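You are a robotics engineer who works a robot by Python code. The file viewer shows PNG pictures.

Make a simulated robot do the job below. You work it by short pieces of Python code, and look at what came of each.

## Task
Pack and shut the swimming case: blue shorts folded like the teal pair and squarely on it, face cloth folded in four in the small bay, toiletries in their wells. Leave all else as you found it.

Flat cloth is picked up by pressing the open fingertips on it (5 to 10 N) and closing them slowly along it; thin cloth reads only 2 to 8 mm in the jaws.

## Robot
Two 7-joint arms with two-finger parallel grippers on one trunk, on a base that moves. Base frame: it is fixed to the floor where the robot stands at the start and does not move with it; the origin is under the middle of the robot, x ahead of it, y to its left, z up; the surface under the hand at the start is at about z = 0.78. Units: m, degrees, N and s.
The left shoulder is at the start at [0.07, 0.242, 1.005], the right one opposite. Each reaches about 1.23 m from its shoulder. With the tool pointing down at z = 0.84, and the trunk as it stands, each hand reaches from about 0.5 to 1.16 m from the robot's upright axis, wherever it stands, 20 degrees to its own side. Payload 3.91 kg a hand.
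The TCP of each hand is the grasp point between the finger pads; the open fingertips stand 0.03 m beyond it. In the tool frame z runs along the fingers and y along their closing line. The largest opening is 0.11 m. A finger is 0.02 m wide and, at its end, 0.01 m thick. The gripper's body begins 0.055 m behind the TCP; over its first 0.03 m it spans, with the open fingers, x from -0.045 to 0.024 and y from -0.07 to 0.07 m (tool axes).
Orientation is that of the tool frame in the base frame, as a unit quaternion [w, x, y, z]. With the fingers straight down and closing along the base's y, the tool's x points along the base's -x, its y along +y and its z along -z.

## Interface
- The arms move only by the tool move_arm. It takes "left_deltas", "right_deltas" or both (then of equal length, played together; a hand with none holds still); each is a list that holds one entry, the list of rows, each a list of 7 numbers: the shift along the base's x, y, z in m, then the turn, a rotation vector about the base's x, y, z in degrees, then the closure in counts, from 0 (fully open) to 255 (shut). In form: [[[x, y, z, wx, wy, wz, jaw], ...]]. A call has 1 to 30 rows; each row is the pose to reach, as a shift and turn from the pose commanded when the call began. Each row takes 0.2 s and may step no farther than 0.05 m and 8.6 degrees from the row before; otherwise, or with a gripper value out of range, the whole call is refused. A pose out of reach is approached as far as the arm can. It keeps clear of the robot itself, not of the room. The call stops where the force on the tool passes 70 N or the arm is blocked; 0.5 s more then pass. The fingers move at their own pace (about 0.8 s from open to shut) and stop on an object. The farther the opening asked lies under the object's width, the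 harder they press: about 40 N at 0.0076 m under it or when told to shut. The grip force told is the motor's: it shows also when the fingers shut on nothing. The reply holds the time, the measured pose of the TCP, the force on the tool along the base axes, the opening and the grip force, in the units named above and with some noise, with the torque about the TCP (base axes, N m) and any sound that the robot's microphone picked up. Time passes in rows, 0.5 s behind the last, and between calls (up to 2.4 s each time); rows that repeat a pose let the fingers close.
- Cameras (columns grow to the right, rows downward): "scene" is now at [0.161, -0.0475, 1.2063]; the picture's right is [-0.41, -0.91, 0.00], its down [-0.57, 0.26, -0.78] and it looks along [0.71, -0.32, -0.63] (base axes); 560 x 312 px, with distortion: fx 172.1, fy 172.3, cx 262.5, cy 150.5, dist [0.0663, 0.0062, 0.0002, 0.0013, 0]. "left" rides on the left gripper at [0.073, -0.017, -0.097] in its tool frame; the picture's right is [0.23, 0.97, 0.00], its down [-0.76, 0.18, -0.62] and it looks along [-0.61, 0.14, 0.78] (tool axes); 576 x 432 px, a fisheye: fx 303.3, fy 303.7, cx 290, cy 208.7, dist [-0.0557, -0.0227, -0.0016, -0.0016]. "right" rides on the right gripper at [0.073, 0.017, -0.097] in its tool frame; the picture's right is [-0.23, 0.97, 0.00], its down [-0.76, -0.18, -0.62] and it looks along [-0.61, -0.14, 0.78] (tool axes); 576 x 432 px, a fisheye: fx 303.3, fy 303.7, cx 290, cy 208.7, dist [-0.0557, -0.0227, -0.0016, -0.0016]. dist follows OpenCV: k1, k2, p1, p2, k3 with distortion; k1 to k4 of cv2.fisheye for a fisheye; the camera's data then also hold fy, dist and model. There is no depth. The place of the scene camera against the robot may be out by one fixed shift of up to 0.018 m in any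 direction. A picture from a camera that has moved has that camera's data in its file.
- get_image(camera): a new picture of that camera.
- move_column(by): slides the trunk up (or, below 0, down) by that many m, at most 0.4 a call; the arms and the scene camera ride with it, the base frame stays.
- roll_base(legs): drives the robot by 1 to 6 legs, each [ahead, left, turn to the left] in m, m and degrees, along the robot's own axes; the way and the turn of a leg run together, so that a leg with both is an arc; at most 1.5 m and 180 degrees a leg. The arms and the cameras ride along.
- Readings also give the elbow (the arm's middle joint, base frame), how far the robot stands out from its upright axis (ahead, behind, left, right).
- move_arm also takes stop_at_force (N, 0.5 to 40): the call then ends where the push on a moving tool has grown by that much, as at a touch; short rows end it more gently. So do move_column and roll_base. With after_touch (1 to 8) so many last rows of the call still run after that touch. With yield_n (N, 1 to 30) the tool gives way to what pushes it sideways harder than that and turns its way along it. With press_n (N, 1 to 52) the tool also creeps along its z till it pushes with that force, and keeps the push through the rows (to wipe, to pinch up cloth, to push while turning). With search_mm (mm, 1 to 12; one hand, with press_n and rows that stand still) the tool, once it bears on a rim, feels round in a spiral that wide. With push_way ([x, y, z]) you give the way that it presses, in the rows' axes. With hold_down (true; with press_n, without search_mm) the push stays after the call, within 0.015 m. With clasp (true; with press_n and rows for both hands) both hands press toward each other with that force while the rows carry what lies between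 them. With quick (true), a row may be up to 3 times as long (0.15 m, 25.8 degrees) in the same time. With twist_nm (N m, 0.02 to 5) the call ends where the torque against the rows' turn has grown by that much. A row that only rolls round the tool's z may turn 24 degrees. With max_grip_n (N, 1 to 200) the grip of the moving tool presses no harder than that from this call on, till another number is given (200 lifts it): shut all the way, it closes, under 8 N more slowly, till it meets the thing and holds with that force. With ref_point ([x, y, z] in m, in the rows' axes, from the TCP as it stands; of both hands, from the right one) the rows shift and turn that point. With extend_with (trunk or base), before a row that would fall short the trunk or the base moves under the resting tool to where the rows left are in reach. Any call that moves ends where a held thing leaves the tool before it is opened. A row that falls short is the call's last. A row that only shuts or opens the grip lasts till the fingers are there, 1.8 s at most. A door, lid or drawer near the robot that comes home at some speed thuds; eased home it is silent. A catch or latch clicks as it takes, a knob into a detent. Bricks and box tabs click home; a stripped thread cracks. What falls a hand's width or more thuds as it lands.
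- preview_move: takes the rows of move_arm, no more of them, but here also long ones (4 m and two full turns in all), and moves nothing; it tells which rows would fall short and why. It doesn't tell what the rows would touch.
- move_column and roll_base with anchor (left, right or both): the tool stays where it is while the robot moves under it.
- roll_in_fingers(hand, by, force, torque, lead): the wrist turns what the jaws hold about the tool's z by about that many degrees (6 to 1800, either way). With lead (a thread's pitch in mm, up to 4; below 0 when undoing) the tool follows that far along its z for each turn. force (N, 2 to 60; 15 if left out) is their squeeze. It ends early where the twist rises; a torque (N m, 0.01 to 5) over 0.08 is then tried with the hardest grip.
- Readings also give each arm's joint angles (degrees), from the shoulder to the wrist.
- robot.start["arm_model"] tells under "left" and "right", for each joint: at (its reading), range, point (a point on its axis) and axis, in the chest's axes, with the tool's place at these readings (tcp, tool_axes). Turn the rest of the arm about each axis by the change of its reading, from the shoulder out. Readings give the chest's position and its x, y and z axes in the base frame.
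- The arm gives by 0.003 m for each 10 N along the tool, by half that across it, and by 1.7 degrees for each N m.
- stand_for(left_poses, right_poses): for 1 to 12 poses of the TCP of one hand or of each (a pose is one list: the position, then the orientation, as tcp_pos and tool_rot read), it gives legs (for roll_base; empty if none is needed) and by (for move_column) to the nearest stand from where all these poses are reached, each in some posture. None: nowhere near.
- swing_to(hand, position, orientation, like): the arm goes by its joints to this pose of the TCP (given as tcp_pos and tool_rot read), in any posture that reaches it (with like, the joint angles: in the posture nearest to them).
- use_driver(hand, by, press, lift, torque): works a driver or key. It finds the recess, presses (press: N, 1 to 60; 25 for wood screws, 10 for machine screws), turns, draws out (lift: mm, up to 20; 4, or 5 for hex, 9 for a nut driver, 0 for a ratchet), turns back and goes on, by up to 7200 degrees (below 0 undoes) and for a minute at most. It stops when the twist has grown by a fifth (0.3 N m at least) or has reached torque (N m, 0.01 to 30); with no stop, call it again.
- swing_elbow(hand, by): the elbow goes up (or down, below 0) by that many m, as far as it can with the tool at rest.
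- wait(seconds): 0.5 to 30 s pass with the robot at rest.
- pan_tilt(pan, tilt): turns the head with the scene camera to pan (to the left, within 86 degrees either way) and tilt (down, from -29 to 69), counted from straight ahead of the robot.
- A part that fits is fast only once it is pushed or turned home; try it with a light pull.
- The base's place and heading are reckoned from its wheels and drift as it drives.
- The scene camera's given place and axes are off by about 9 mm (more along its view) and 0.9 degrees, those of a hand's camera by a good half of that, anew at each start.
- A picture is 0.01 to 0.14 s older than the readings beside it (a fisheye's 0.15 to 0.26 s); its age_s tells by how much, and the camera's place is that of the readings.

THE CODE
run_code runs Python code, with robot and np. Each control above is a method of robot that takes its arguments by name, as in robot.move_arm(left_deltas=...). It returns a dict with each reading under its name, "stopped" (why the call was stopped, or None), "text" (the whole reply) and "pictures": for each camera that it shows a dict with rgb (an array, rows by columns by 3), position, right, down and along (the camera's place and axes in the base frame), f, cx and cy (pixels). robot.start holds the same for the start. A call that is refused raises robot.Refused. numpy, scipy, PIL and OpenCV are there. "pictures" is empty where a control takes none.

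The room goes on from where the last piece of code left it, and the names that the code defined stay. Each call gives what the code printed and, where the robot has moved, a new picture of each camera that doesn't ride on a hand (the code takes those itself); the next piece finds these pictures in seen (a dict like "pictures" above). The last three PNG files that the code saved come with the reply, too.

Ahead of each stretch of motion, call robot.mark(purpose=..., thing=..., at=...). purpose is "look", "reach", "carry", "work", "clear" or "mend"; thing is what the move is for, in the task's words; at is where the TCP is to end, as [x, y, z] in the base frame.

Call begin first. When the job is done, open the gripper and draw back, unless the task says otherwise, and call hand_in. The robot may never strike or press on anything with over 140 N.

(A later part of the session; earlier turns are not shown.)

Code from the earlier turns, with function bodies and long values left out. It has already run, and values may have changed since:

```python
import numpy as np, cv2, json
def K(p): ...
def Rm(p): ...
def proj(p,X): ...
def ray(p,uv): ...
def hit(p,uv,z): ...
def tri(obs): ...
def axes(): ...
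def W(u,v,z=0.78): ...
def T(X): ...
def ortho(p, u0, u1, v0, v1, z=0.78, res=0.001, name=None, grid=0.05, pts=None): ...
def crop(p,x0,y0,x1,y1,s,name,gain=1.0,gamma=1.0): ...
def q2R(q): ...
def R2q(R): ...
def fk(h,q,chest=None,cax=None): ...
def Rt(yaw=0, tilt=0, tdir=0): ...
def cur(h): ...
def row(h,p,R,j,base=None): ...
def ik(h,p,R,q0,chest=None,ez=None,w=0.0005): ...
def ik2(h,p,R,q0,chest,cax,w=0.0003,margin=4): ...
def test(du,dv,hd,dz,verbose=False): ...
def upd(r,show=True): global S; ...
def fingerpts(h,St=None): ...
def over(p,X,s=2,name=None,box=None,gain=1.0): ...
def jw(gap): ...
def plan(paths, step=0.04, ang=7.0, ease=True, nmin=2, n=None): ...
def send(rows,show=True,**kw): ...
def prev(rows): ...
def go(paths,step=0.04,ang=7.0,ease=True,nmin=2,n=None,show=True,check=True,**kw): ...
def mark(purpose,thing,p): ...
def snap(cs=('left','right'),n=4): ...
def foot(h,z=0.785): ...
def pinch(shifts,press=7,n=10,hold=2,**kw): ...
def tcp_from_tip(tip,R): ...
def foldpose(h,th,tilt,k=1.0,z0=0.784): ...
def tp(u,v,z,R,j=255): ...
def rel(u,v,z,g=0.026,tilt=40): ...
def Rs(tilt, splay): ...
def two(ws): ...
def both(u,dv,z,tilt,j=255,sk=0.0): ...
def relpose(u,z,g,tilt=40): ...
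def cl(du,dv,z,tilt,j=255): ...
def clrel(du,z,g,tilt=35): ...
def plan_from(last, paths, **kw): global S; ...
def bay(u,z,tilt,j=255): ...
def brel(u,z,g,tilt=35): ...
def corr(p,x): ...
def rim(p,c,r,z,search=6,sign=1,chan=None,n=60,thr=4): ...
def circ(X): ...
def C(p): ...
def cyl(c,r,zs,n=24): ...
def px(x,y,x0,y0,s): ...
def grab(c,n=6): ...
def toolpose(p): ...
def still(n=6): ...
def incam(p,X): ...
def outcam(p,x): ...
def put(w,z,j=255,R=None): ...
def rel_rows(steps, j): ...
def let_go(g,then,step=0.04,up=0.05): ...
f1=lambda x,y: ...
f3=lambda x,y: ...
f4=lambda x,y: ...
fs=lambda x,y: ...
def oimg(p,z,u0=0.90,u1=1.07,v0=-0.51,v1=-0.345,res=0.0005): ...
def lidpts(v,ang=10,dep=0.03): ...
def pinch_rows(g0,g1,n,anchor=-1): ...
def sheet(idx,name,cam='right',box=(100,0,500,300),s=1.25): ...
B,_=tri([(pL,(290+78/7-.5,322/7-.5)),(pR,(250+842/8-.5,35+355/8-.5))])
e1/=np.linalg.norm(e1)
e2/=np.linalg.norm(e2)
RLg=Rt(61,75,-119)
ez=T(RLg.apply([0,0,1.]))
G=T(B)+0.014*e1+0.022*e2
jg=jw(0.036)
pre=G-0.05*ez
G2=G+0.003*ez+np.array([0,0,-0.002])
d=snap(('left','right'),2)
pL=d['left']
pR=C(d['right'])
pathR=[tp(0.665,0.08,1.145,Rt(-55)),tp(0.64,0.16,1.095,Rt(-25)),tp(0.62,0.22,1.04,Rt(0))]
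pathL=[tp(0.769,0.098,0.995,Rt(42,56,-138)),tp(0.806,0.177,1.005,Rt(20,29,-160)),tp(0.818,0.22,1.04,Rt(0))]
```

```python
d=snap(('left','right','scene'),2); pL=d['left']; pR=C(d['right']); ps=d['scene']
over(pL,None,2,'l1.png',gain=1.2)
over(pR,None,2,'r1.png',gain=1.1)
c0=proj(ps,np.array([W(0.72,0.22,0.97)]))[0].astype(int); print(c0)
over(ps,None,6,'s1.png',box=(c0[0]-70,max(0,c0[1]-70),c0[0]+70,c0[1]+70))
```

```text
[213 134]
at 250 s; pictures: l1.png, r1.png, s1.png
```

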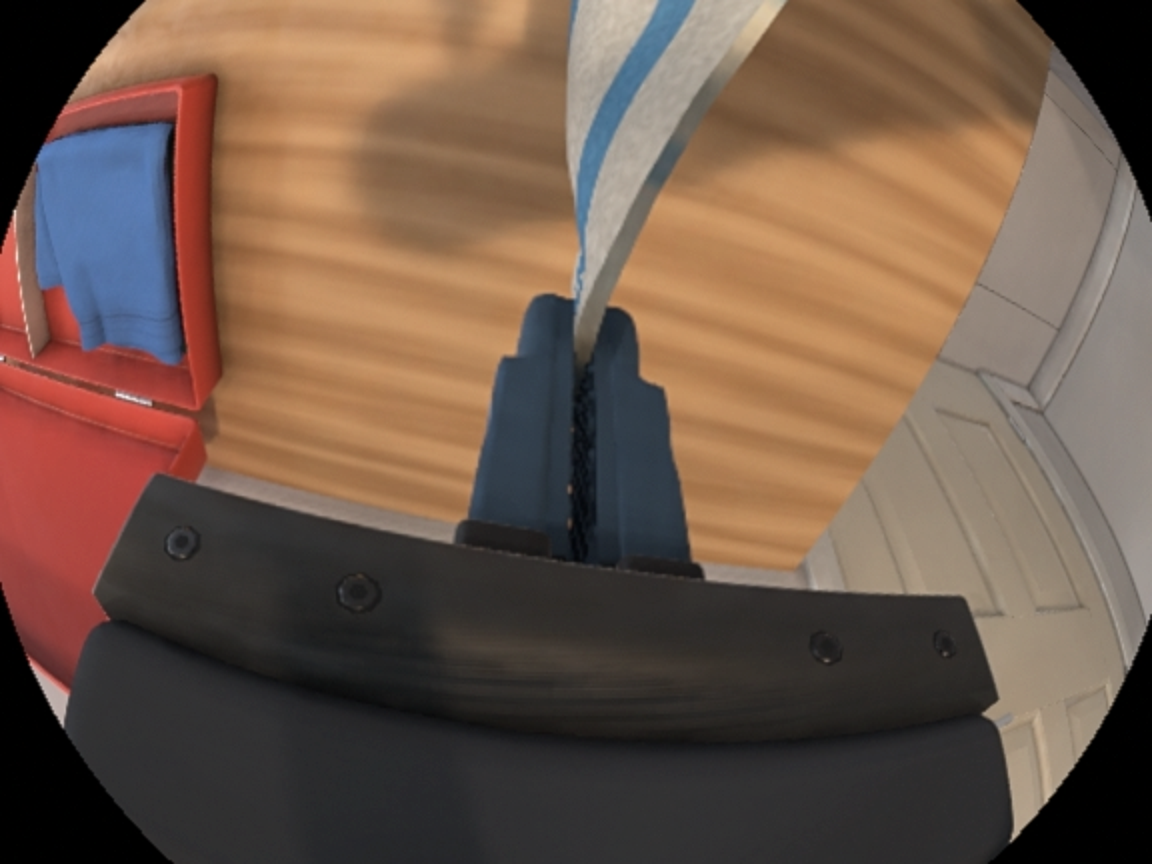

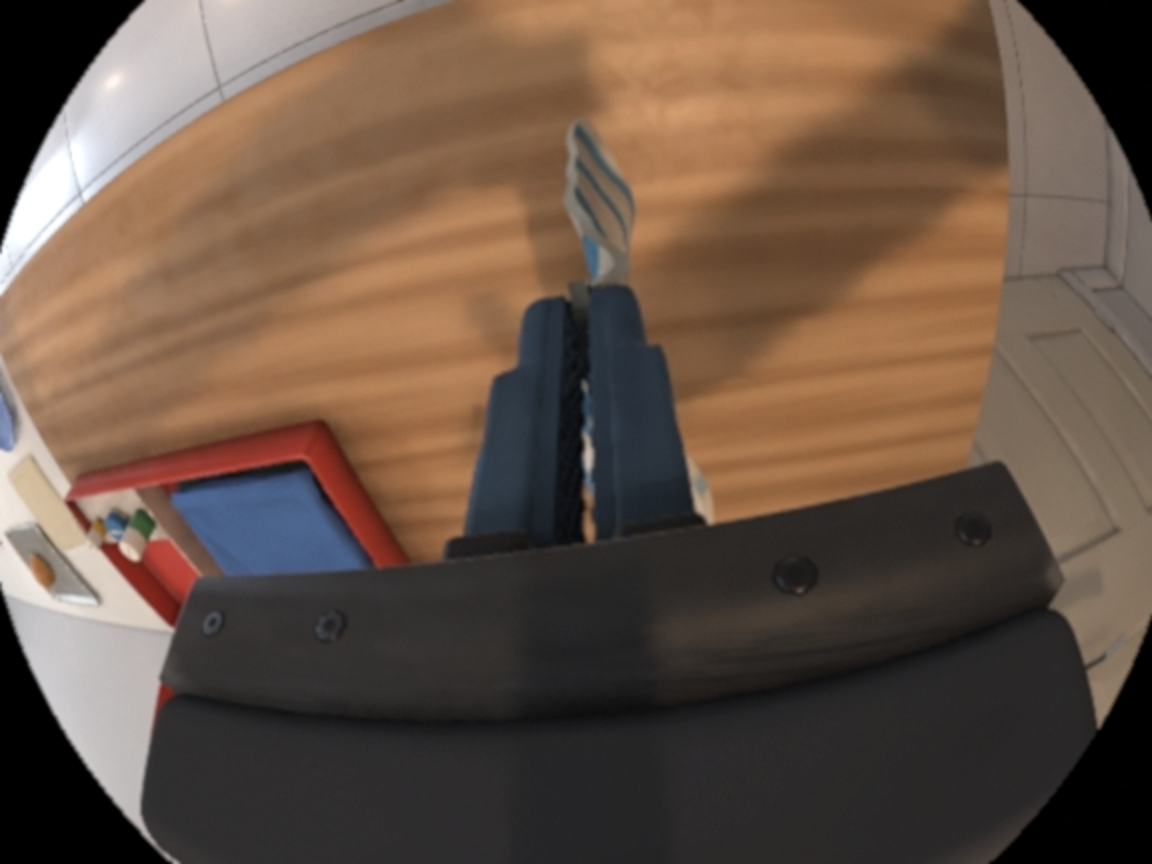

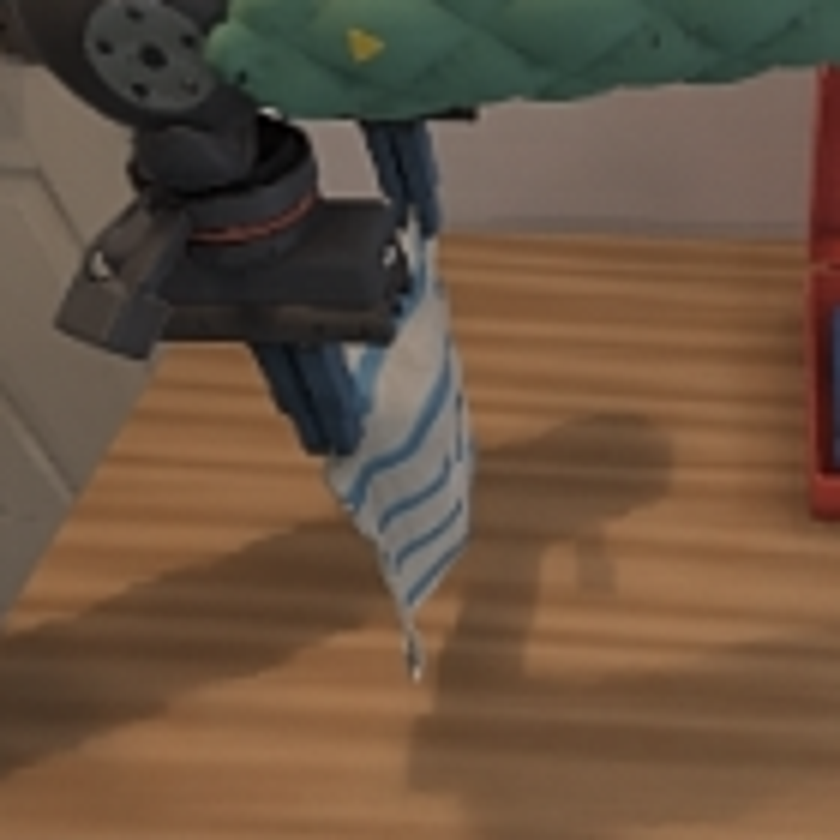

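```python
print('edge',T(hit(pL,[(387,2),(330,90)],1.052)))
UR,UL=0.615,0.824
def pair(v,z,tl=0,tr=0,dz=-0.011,dv=0.0):
    return tp(UR,v+dv,z+dz,Rt(0,tr,-90)),tp(UL,v,z,Rt(0,tl,-90))
wps=[pair(0.225,1.0),pair(0.195,0.975),pair(0.145,0.94),pair(0.085,0.893,8,0)]
mark('mend','face cloth',wps[-1][0][0])
r=go({'right':[w[0] for w in wps],'left':[w[1] for w in wps]},step=0.016)
d=snap(('left','right','scene'),4); pL=d['left']; pR=C(d['right']); ps=d['scene']
over(pL,None,2,'l1.png',gain=1.2)
over(pR,None,2,'r1.png',gain=1.1)
c0=proj(ps,np.array([W(0.72,0.15,0.82)]))[0].astype(int); print(c0)
over(ps,None,8,'s1.png',box=(c0[0]-55,max(0,c0[1]-55),c0[0]+55,c0[1]+55))
```

```text
edge [[0.73   0.2362 1.052 ]
 [0.774  0.2249 1.052 ]]
t=254.8 stopped=None
left T=[0.8252 0.0885 0.9241] F=[-1.0, 0.2, 0.5] w=0.0027 g=40.4 elbow=[0.56 0.54 1.15] q=[78.8, 28.6, -89.6, 99.8, 82.9, -79.8, 63.0]
right T=[0.6147 0.0853 0.9102] F=[-0.2, -1.1, -0.5] w=0.004 g=39.7 elbow=[ 0.69 -0.4   1.17] q=[81.2, 30.8, -98.7, 125.3, -104.8, 83.8, -76.4]
left joints allow a turn about the tool's z of: [230.0, -110.0]
right joints allow a turn about the tool's z of: [260.0, -90.0]
[235 159]
at 255 s; pictures: scene, l1.png, r1.png, s1.png
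```

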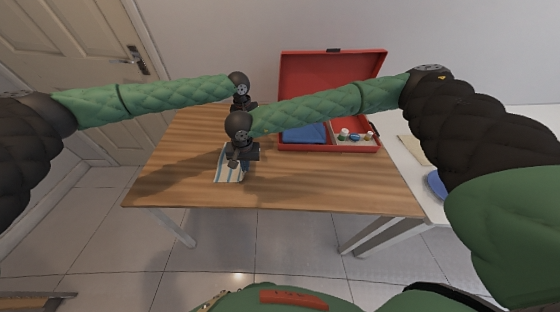

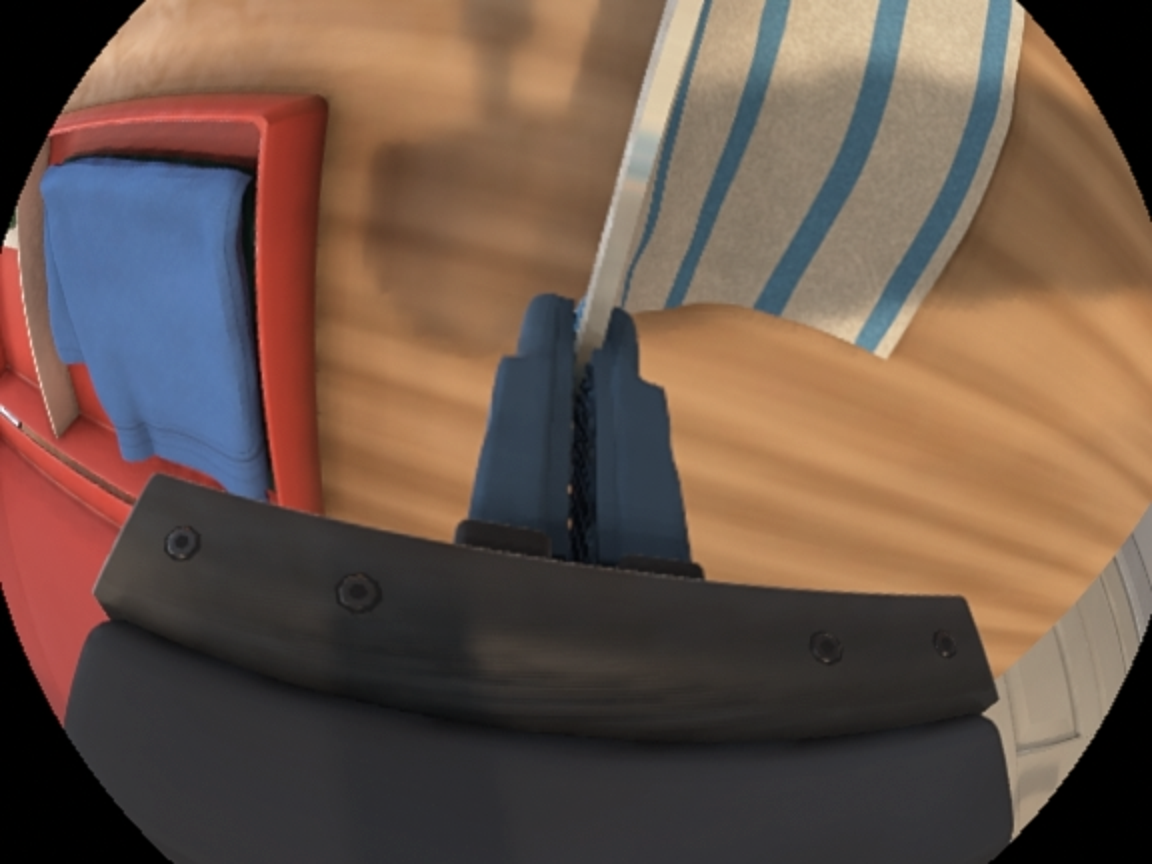

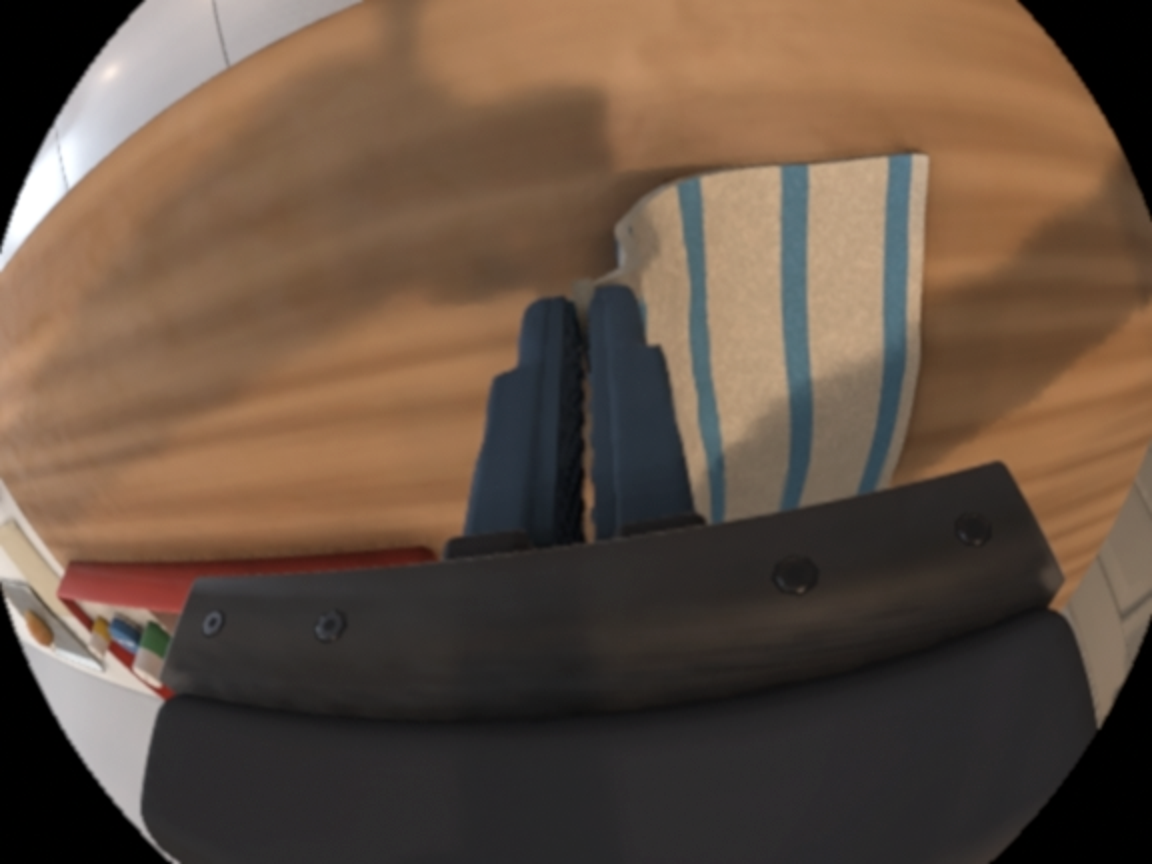

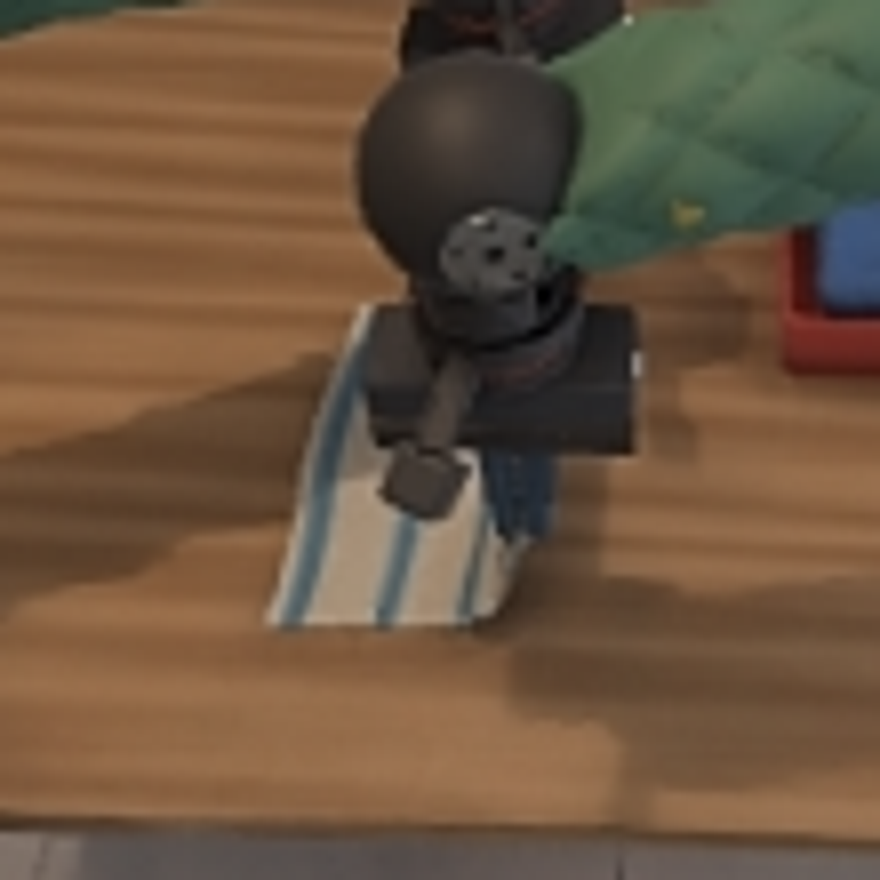

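```python
print('D',T(hit(pR,[(463.5,76.5)],0.785)),'near edge',T(hit(pR,[(397,82),(344,88)],0.785)))
print('C',T(hit(pL,[(442.5,178.5)],0.785)),'far edge',T(hit(pL,[(384,155),(338,153)],0.785)))
print('end edge L',T(hit(pL,[(512,8),(503,62),(483,118)],0.785)))
print('end edge R',T(hit(pR,[(461,150),(455,205),(446,240)],0.785)))
print(foot('left')[[0,1,3,4]].mean(0),foot('right')[[0,1,3,4]].mean(0))
ortho(pL,0.70,0.88,0.05,0.26,z=0.785,res=0.0003,name='o1.png',grid=0.02)
ortho(pR,0.57,0.75,0.05,0.26,z=0.785,res=0.0003,name='o2.png',grid=0.02)
over(pR,None,10,'r1.png',box=(250,90,350,190),gain=1.5)
```

```text
D [[0.6127 0.2321 0.785 ]] near edge [[0.6145 0.1686 0.785 ]
 [0.614  0.1257 0.785 ]]
C [[0.8498 0.223  0.785 ]] far edge [[0.8477 0.1593 0.785 ]
 [0.8591 0.1204 0.785 ]]
end edge L [[0.6505 0.2327 0.785 ]
 [0.7174 0.2346 0.785 ]
 [0.7783 0.2347 0.785 ]]
end edge R [[0.6852 0.2308 0.785 ]
 [0.7519 0.2312 0.785 ]
 [0.804  0.2273 0.785 ]]
[0.825  0.0843 0.8944] [0.6149 0.0854 0.8802]
at 255 s; pictures: o1.png, o2.png, r1.png
```

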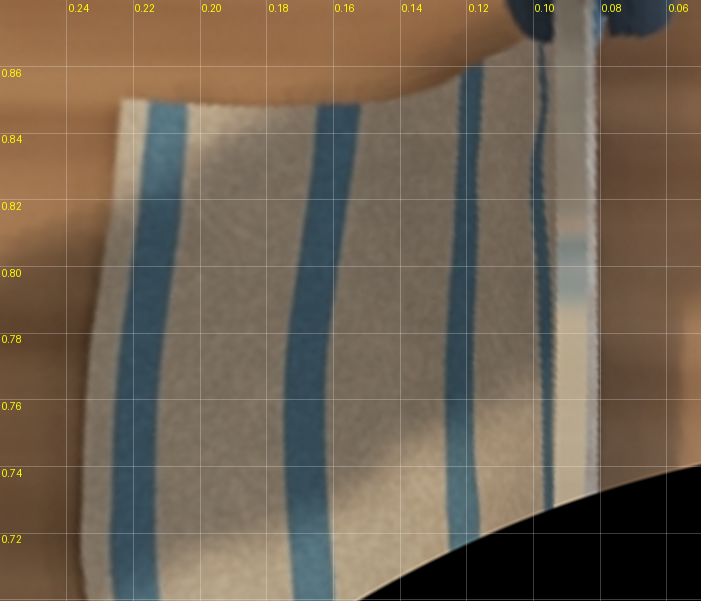

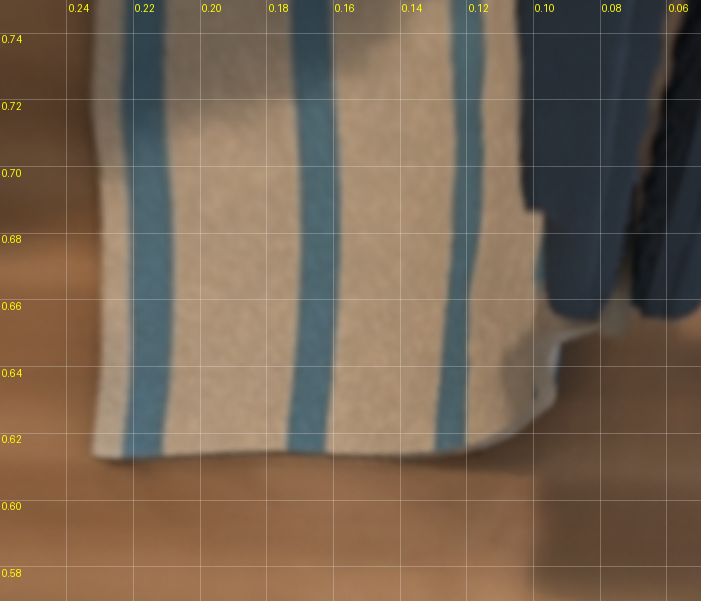

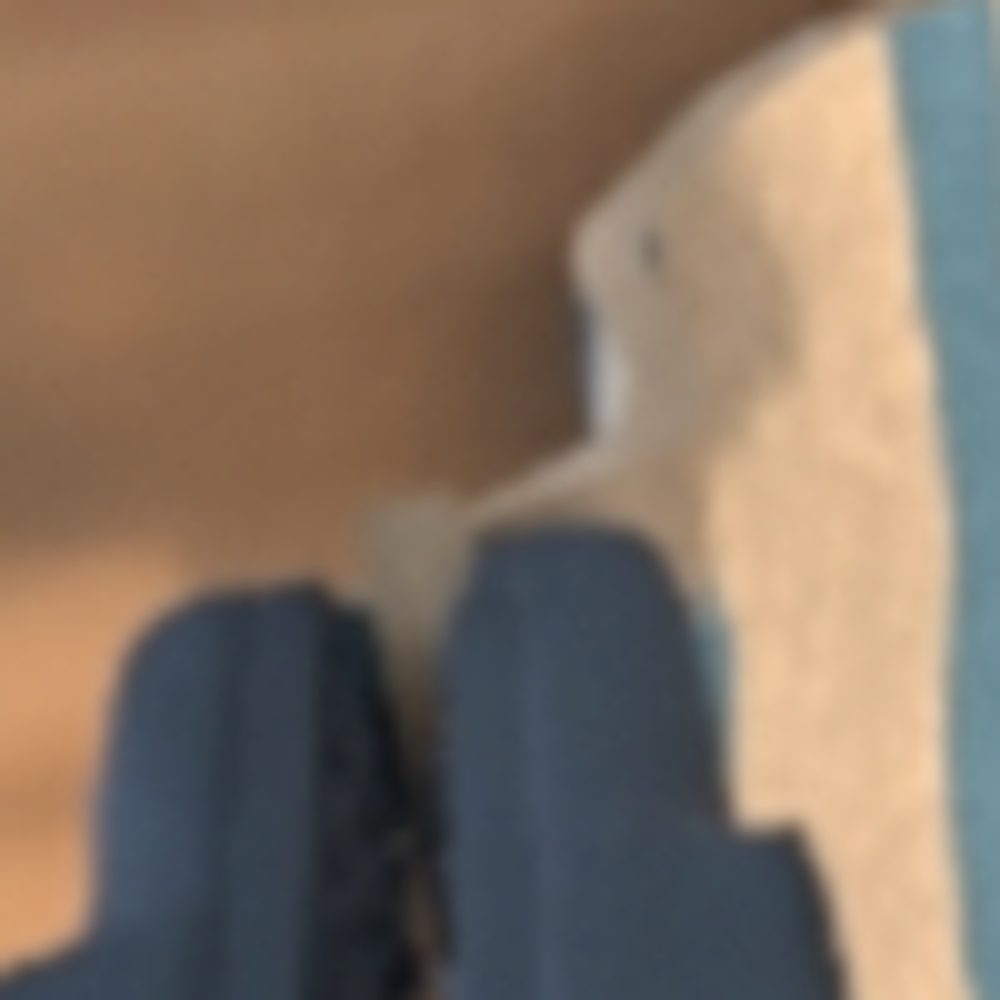

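```python
pathL=[tp(0.829,0.125,0.872,Rt(0,20,-90)),tp(0.834,0.170,0.835,Rt(0,33,-90)),tp(0.836,0.199,0.803,Rt(-2,40,-90))]
pathR=[tp(0.619,0.123,0.860,Rt(0,5,-90)),tp(0.623,0.168,0.828,Rt(0,10,-90)),tp(0.625,0.198,0.799,Rt(0,12,-90))]
mark('mend','face cloth',pathR[-1][0])
r=go({'right':pathR,'left':pathL},step=0.016,ang=4)
d=snap(('left','right','scene'),4); pL=d['left']; pR=C(d['right']); ps=d['scene']
over(pL,None,2,'l1.png',gain=1.2)
over(pR,None,2,'r1.png',gain=1.2)
c0=proj(ps,np.array([W(0.72,0.17,0.80)]))[0].astype(int); print(c0)
over(ps,None,8,'s1.png',box=(c0[0]-55,max(0,c0[1]-55),c0[0]+55,c0[1]+55))
```

```text
t=258.5 stopped=None
left T=[0.8365 0.2195 0.8257] F=[-1.1, -0.5, -0.1] w=0.0027 g=39.5 elbow=[0.44 0.64 1.05] q=[61.3, 42.9, -78.2, 93.7, 101.9, -58.4, 28.5]
right T=[0.6253 0.2043 0.8288] F=[0.6, 0.2, -0.6] w=0.004 g=40.0 elbow=[ 0.71 -0.24  1.13] q=[78.7, 12.5, -103.7, 106.9, -102.8, 89.8, -75.0]
left joints allow a turn about the tool's z of: [200.0, -150.0]
right joints allow a turn about the tool's z of: [260.0, -90.0]
[232 162]
at 259 s; pictures: scene, l1.png, r1.png, s1.png
```

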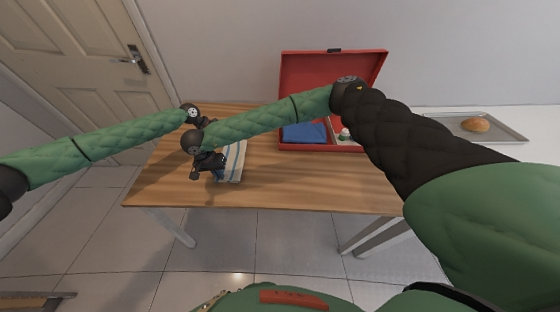

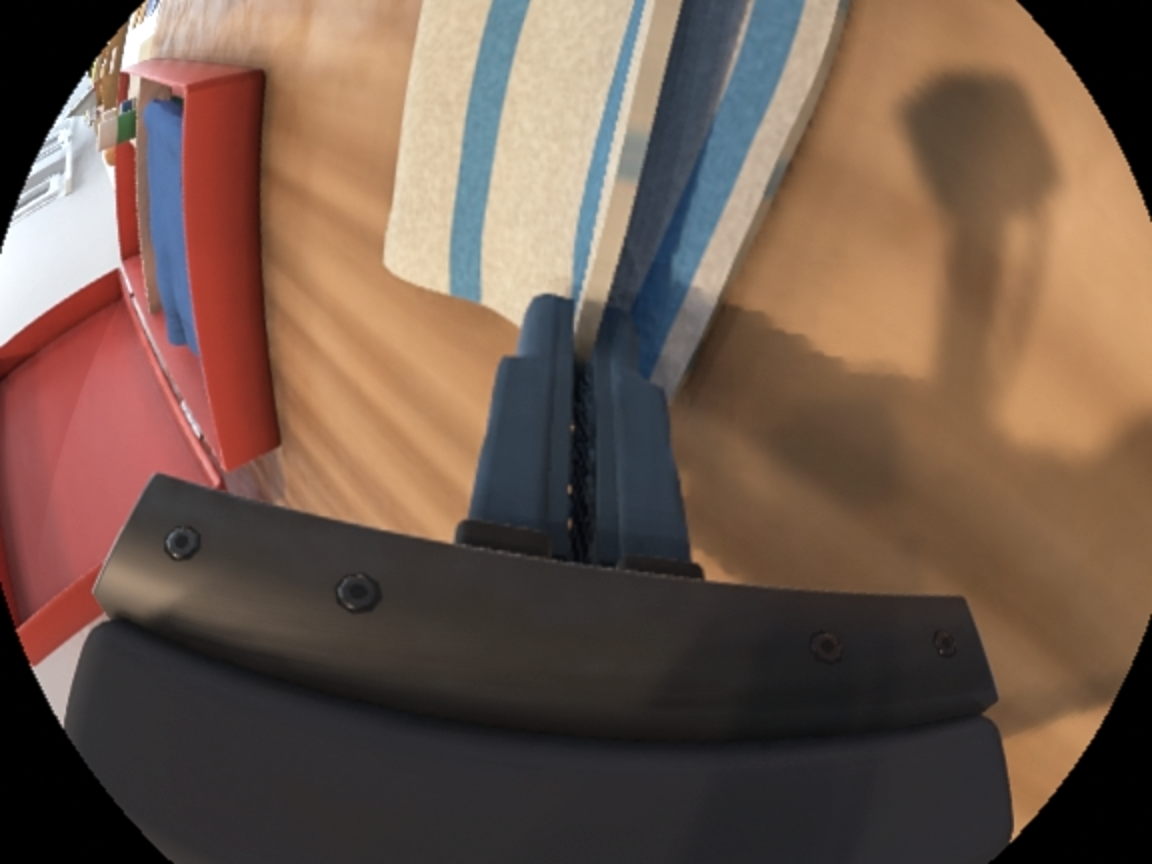

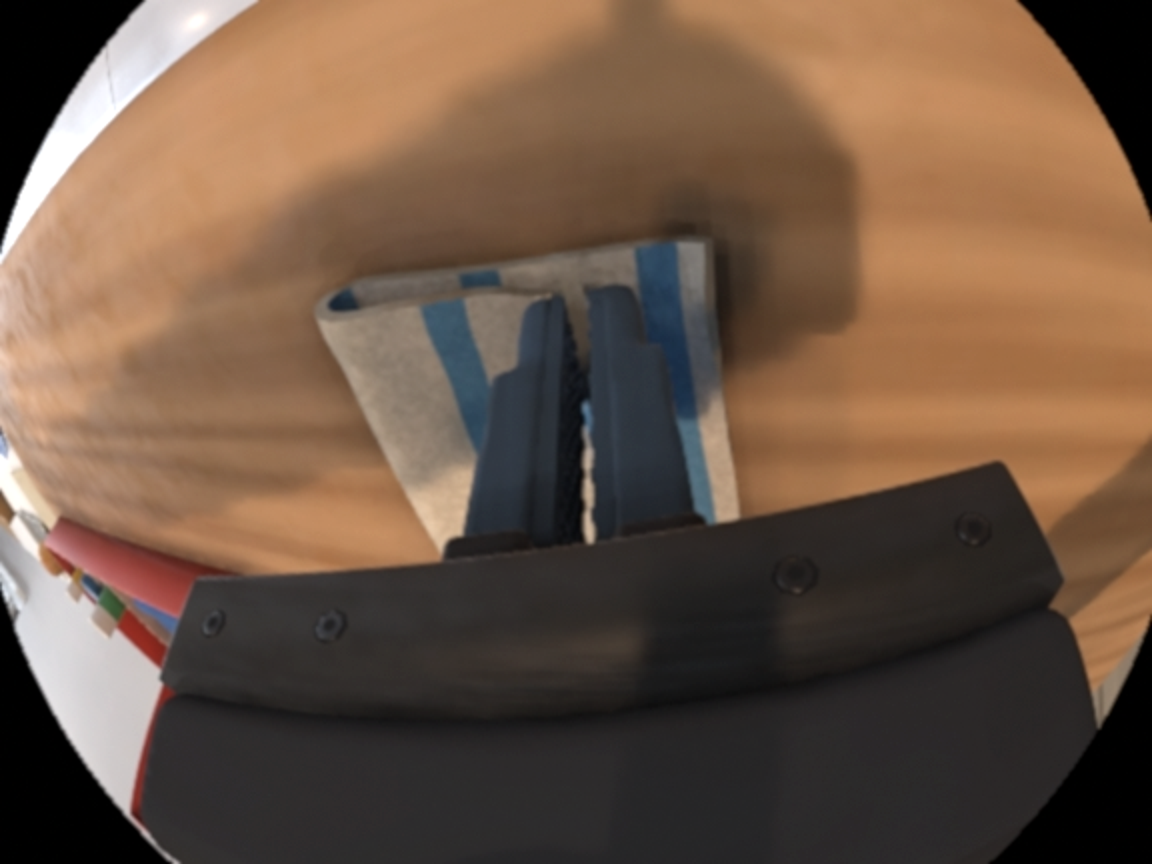

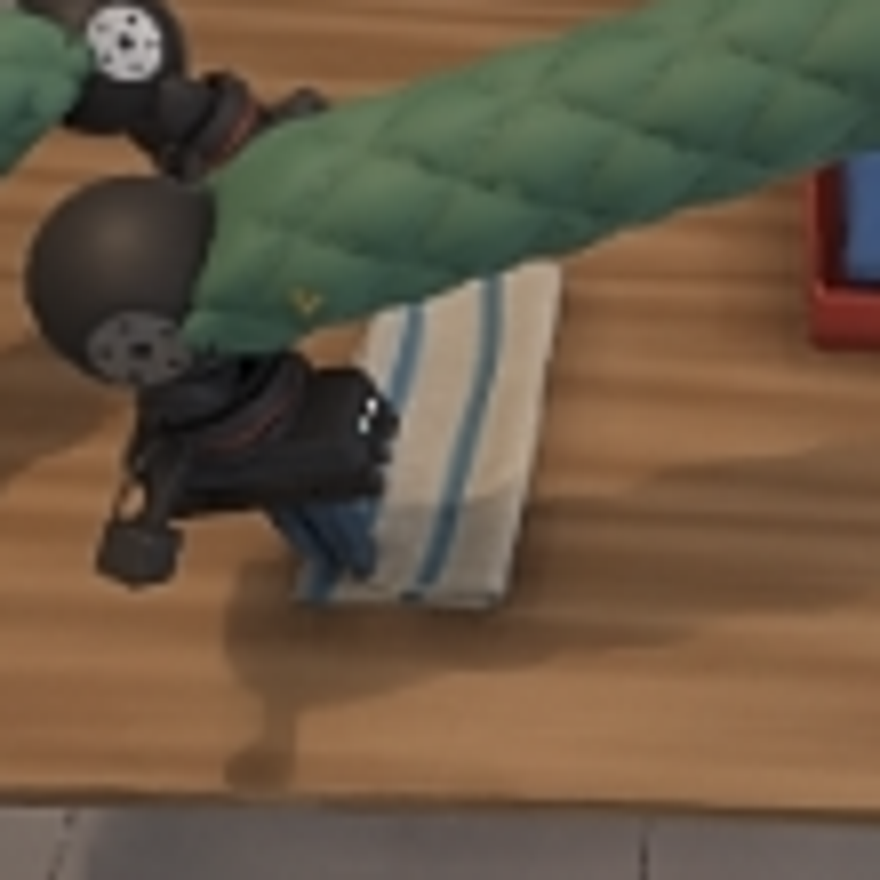

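```python
print('top stripe2 end',T(hit(pR,[(221,152)],0.798)),'low stripe',T(hit(pR,[(240,137)],0.785)),'D',T(hit(pR,[(354,119)],0.785)),'fold',T(hit(pR,[(158,155)],0.794)))
print('L: top stripe2 end',T(hit(pL,[(232,149)],0.798)),'fold',T(hit(pL,[(192,132)],0.794)),'C',T(hit(pL,[(333,203)],0.785)))
```

```text
top stripe2 end [[0.6166 0.1611 0.798 ]] low stripe [[0.6156 0.1677 0.785 ]] D [[0.6126 0.2294 0.785 ]] fold [[0.6138 0.1141 0.794 ]]
L: top stripe2 end [[0.8499 0.154  0.798 ]] fold [[0.8595 0.1051 0.794 ]] C [[0.8538 0.2206 0.785 ]]
at 259 s; pictures: none, as the robot has not moved
```

```python
RL0=cur('left')[1]; RR0=cur('right')[1]
tl=foot('left')[[0,1,3,4]].mean(0); tr=foot('right')[[0,1,3,4]].mean(0)
ezl=T(RL0.apply([0,0,1.])); eyl=T(RL0.apply([0,1.,0])); eyr=T(RR0.apply([0,1.,0]))
print(ezl,eyl,eyr)
mark('clear','face cloth',tp(0.72,0.42,0.93,Rt(0))[0])
b=np.array([0,-0.003,0])
l1=tp(*(tl+b-eyl*0.008),RL0,jw(0.02)); r1=tp(*(tr+b+eyr*0.009+[0,0,0.001]),RR0,jw(0.022))
l2=tp(*(tl+b-eyl*0.010-ezl*0.004),RL0,jw(0.028)); r2=tp(*(tr+b+eyr*0.02+[0,0,0.002]),RR0,jw(0.05))
r=send({'left':[row('left',*l1)]*2+[row('left',*l2)]*2,'right':[row('right',*r1)]*2+[row('right',*r2)]*2},show=False)
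pathL=[tp(*(tl-eyl*0.010-ezl*0.05),RL0,jw(0.035)),tp(0.81,0.32,0.90,Rt(0,20,-90),jw(0.07)),tp(0.72,0.42,0.93,Rt(0),jw(0.09))]
pathR=[tp(*(tr+eyr*0.018+[0,0,0.035]),RR0,jw(0.06)),tp(0.66,0.185,0.875,Rt(-35,5,-90),jw(0.06)),tp(0.728,0.168,0.87,Rt(-91),jw(0.06))]
r=go({'right':pathR,'left':pathL},step=0.035)
d=snap(('right','scene'),6); pR=C(d['right']); ps=d['scene']
over(pR,None,2,'r1.png',gain=1.2)
ortho(pR,0.59,0.88,0.08,0.26,z=0.789,res=0.0003,name='o1.png',grid=0.02)
over(ps,None,8,'s1.png',box=(c0[0]-55,max(0,c0[1]-55),c0[0]+55,c0[1]+55))
```

```text
[ 0.0059 -0.6426 -0.7662] [ 0.0319  0.7659 -0.6421] [-0.0018  0.9773 -0.2118]
t=264.3 stopped=None
left T=[0.7191 0.4184 0.9604] F=[-1.1, -0.6, -0.1] w=0.0909 g=0.1 elbow=[0.33 0.74 1.19] q=[77.8, 61.4, -85.5, 114.8, 81.5, -86.1, 45.6]
right T=[0.7277 0.169  0.8982] F=[0.0, 0.0, -0.1] w=0.0602 g=0.0 elbow=[ 0.69 -0.34  1.13] q=[75.9, 22.9, -90.6, 106.3, -104.9, 87.6, 2.8]
left joints allow a turn about the tool's z of: [210.0, -130.0]
right joints allow a turn about the tool's z of: [180.0, -170.0]
at 264 s; pictures: scene, r1.png, o1.png, s1.png
```

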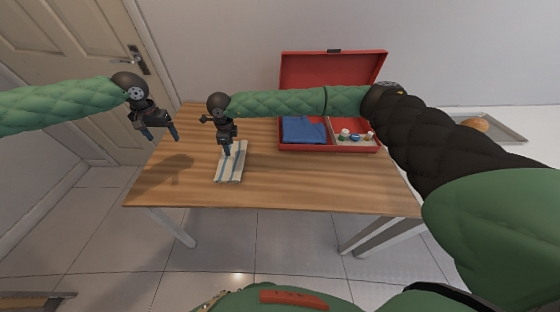

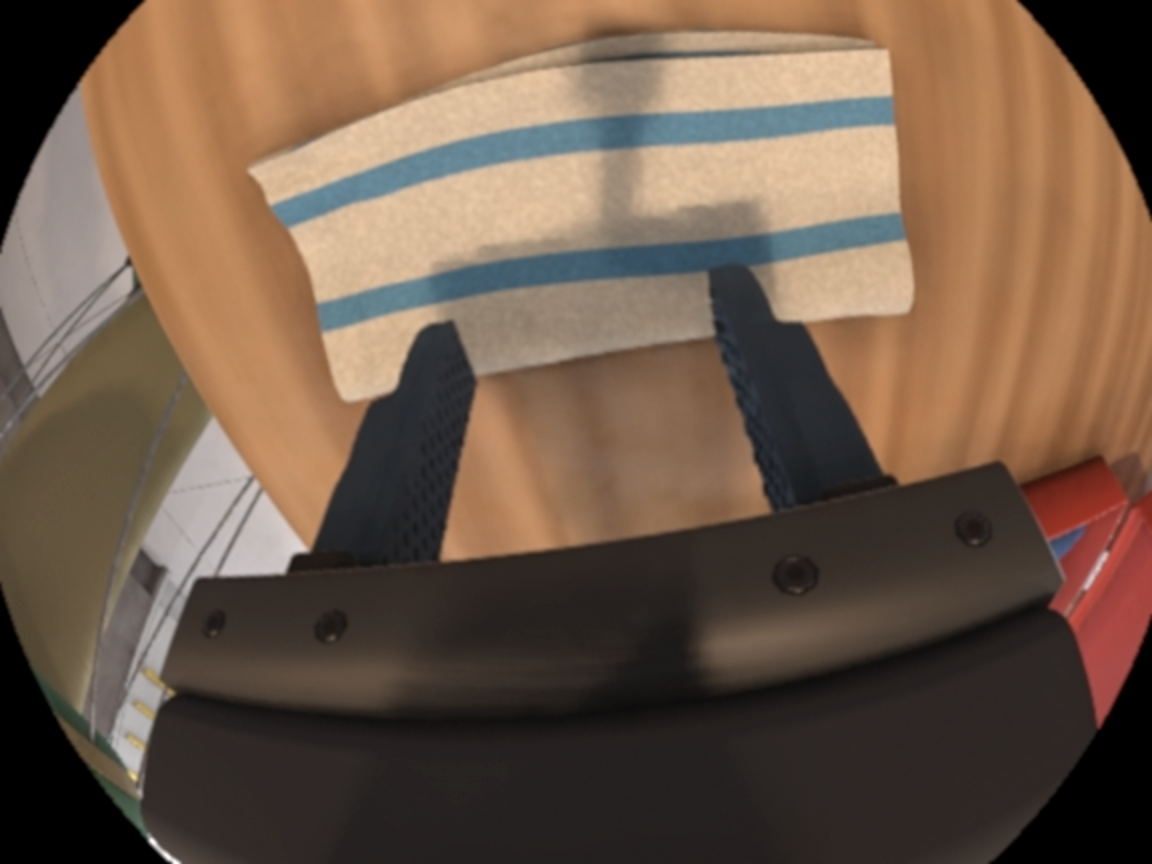

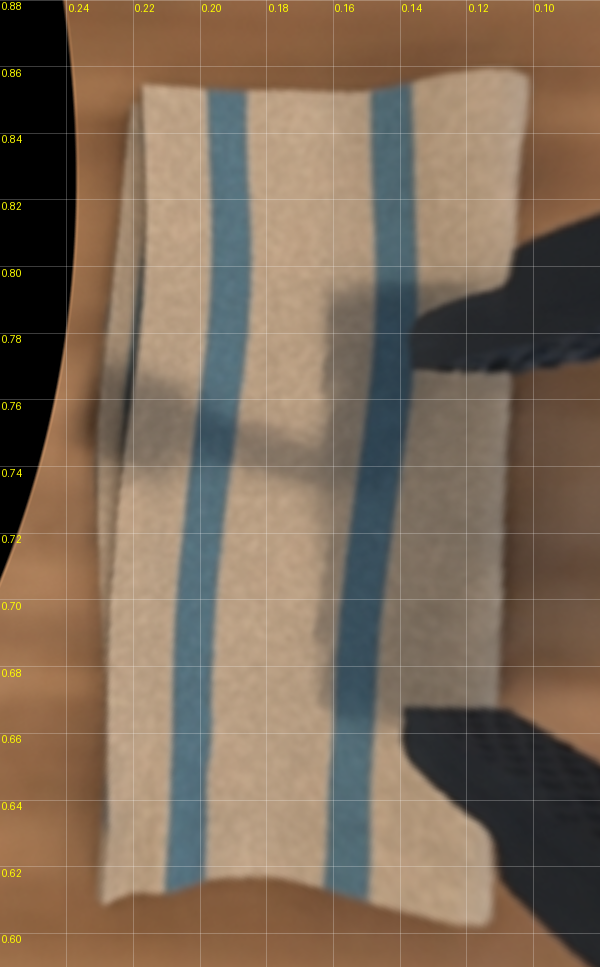

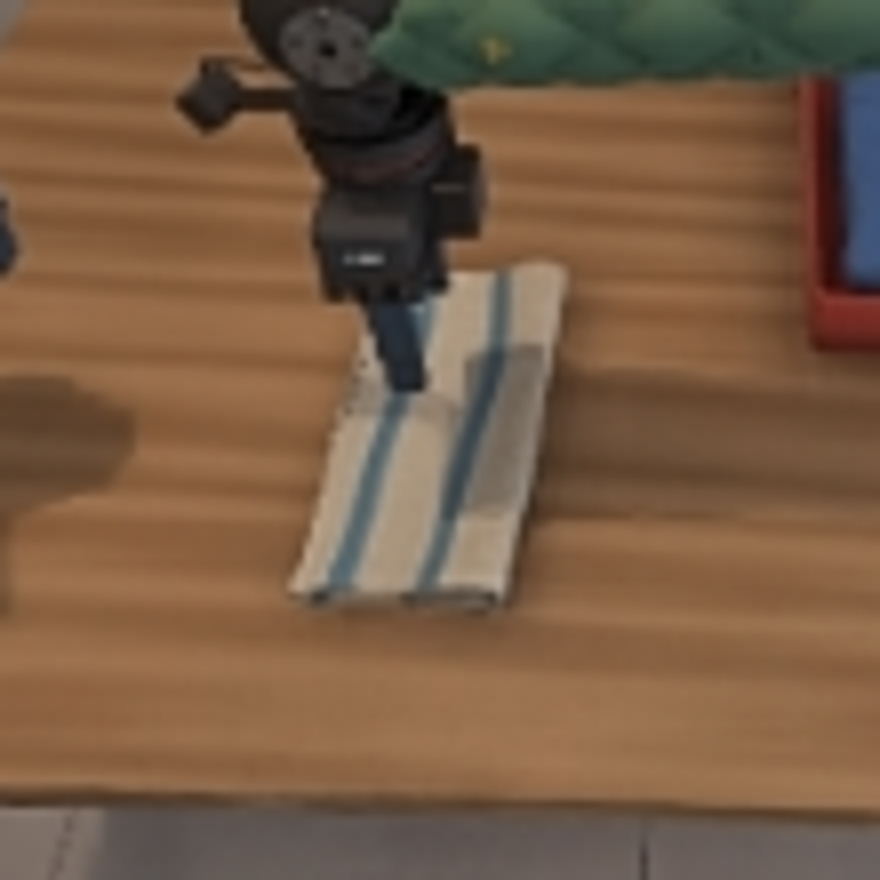

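```python
Rq=Rt(-92.4); jq=jw(0.058)
tq=(0.7325,0.168)
mark('mend','face cloth',tp(*tq,0.788,Rq)[0])
r=go({'right':[tp(*tq,0.803,Rq,jq)]},step=0.025,show=False)
e=np.array([*tq,0])-foot('right')[[0,1,3,4]].mean(0); print(e)
r=send({'right':rel_rows([(e[0],e[1],-0.005*k) for k in range(1,7)],jq)},stop_at_force=5)
print(foot('right')[[0,1,3,4]].mean(0))
rows=[[0,0,0,0,0,0,jq]]+[[0,0,0,0,0,0,jw(0.058-0.058*k/13)] for k in range(1,14)]+[[0,0,0,0,0,0,255]]
r=send({'right':rows},press_n=7)
d=snap(('right',),6); pR=C(d['right'])
over(pR,None,2,'r1.png',gain=1.2)
ortho(pR,0.59,0.88,0.08,0.26,z=0.789,res=0.0003,name='o1.png',grid=0.02)
print(foot('right')[[0,1,3,4]].mean(0))
```

```text
[-0.0002  0.0005 -0.8062]
t=267.4 stopped=stopped in row 6 (right hand): the force on the tool changed by as much as was asked; the commanded pose now lies on the row's line, as far along as the tool got
left T=[0.7193 0.4184 0.9603] F=[0.1, 0.5, 0.4] w=0.0909 g=0.0 elbow=[0.33 0.74 1.19] q=[77.8, 61.4, -85.5, 114.8, 81.5, -86.1, 45.6]
right T=[0.7333 0.1685 0.8175] F=[0.2, 0.8, 2.4] w=0.0582 g=0.1 elbow=[ 0.69 -0.33  1.08] q=[71.4, 22.1, -93.6, 102.1, -109.6, 83.6, 1.7]
right joints allow a turn about the tool's z of: [190.0, -170.0]
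stopped in row 6 (right hand): the force on the tool changed by as much as was asked; the commanded pose now lies on the row's line, as far along as the tool got
[0.7332 0.1684 0.7875]
t=270.9 stopped=None
left T=[0.7191 0.4184 0.9605] F=[0.3, -0.4, 0.7] w=0.0909 g=0.1 elbow=[0.33 0.74 1.19] q=[77.8, 61.4, -85.5, 114.7, 81.5, -86.1, 45.5]
right T=[0.7335 0.1689 0.818 ] F=[0.8, -0.4, 7.4] w=0.0095 g=40.3 elbow=[ 0.69 -0.33  1.08] q=[71.4, 22.0, -93.5, 102.0, -109.7, 83.6, 1.9]
right joints allow a turn about the tool's z of: [190.0, -170.0]
[0.7335 0.1687 0.788 ]
at 271 s; pictures: scene, r1.png, o1.png
```

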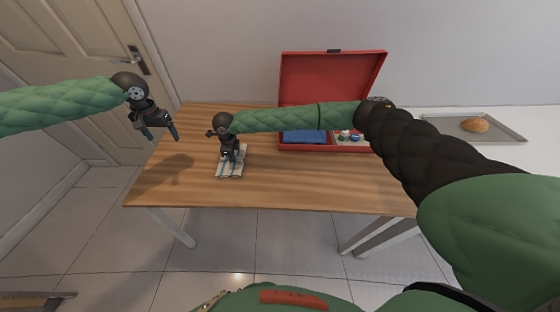

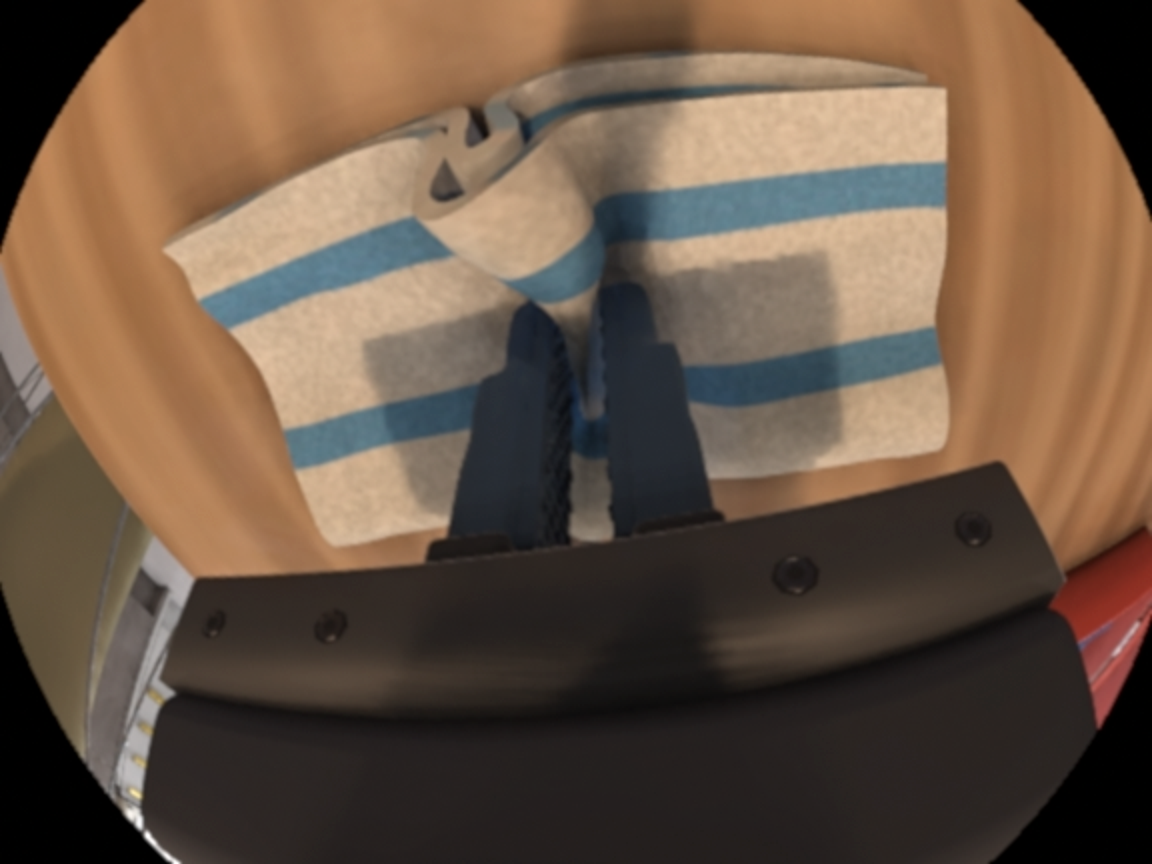

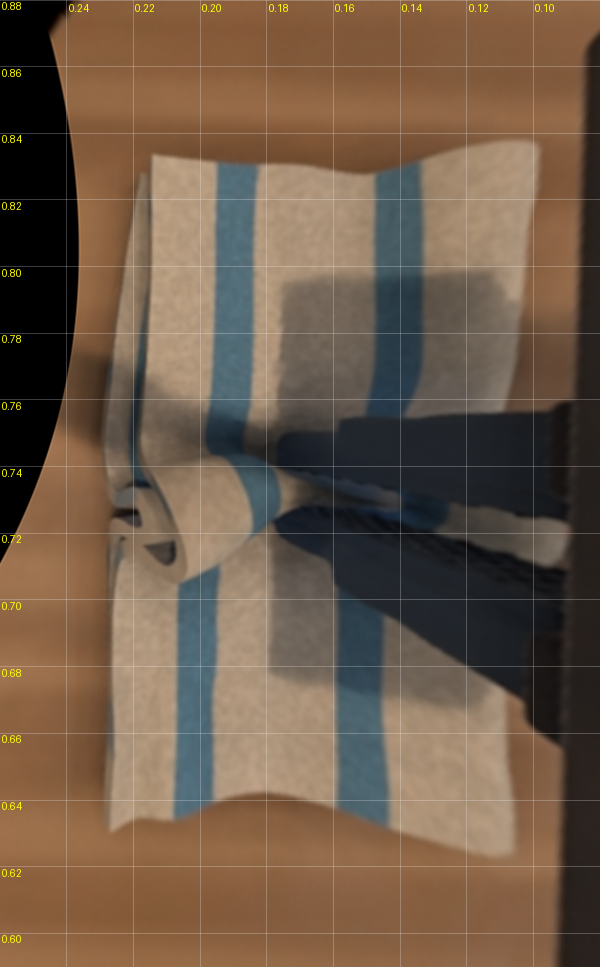

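```python
YB=-0.7
path=[tp(0.735,0.162,0.865,Rt(-88)),tp(0.79,0.05,0.955,Rt(-66,3,90)),tp(0.93,-0.15,0.965,Rt(-22,18,90)),tp(0.98,-0.265,0.935,Rt(YB,32,90))]
mark('carry','face cloth',tp(0.98,-0.455,0.803,Rt(YB,30,90))[0])
r=go({'right':path},step=0.03)
```

```text
t=277.1 stopped=None
left T=[0.7194 0.4166 0.961 ] F=[-0.2, -0.1, 0.4] w=0.0909 g=0.0 elbow=[0.33 0.74 1.19] q=[77.5, 61.5, -85.6, 114.6, 81.4, -85.8, 45.3]
right T=[ 0.9789 -0.2808  0.9586] F=[-0.5, 0.1, 0.6] w=0.0089 g=39.0 elbow=[ 0.53 -0.63  1.15] q=[68.6, 58.6, -72.4, 85.6, -73.2, 71.1, -151.1]
right joints allow a turn about the tool's z of: [330.0, -20.0]
at 277 s; pictures: scene
```

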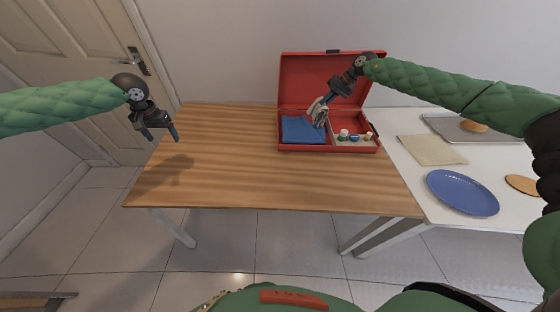

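```python
d=snap(('right','scene'),3); pR=C(d['right']); ps=d['scene']
over(pR,None,2,'r1.png',gain=1.2)
over(ps,None,9,'s1.png',box=(285,70,395,165))
print(foot('right')[[0,1,3,4]].mean(0))
```

```text
[ 0.9789 -0.2649  0.9332]
at 278 s; pictures: r1.png, s1.png
```

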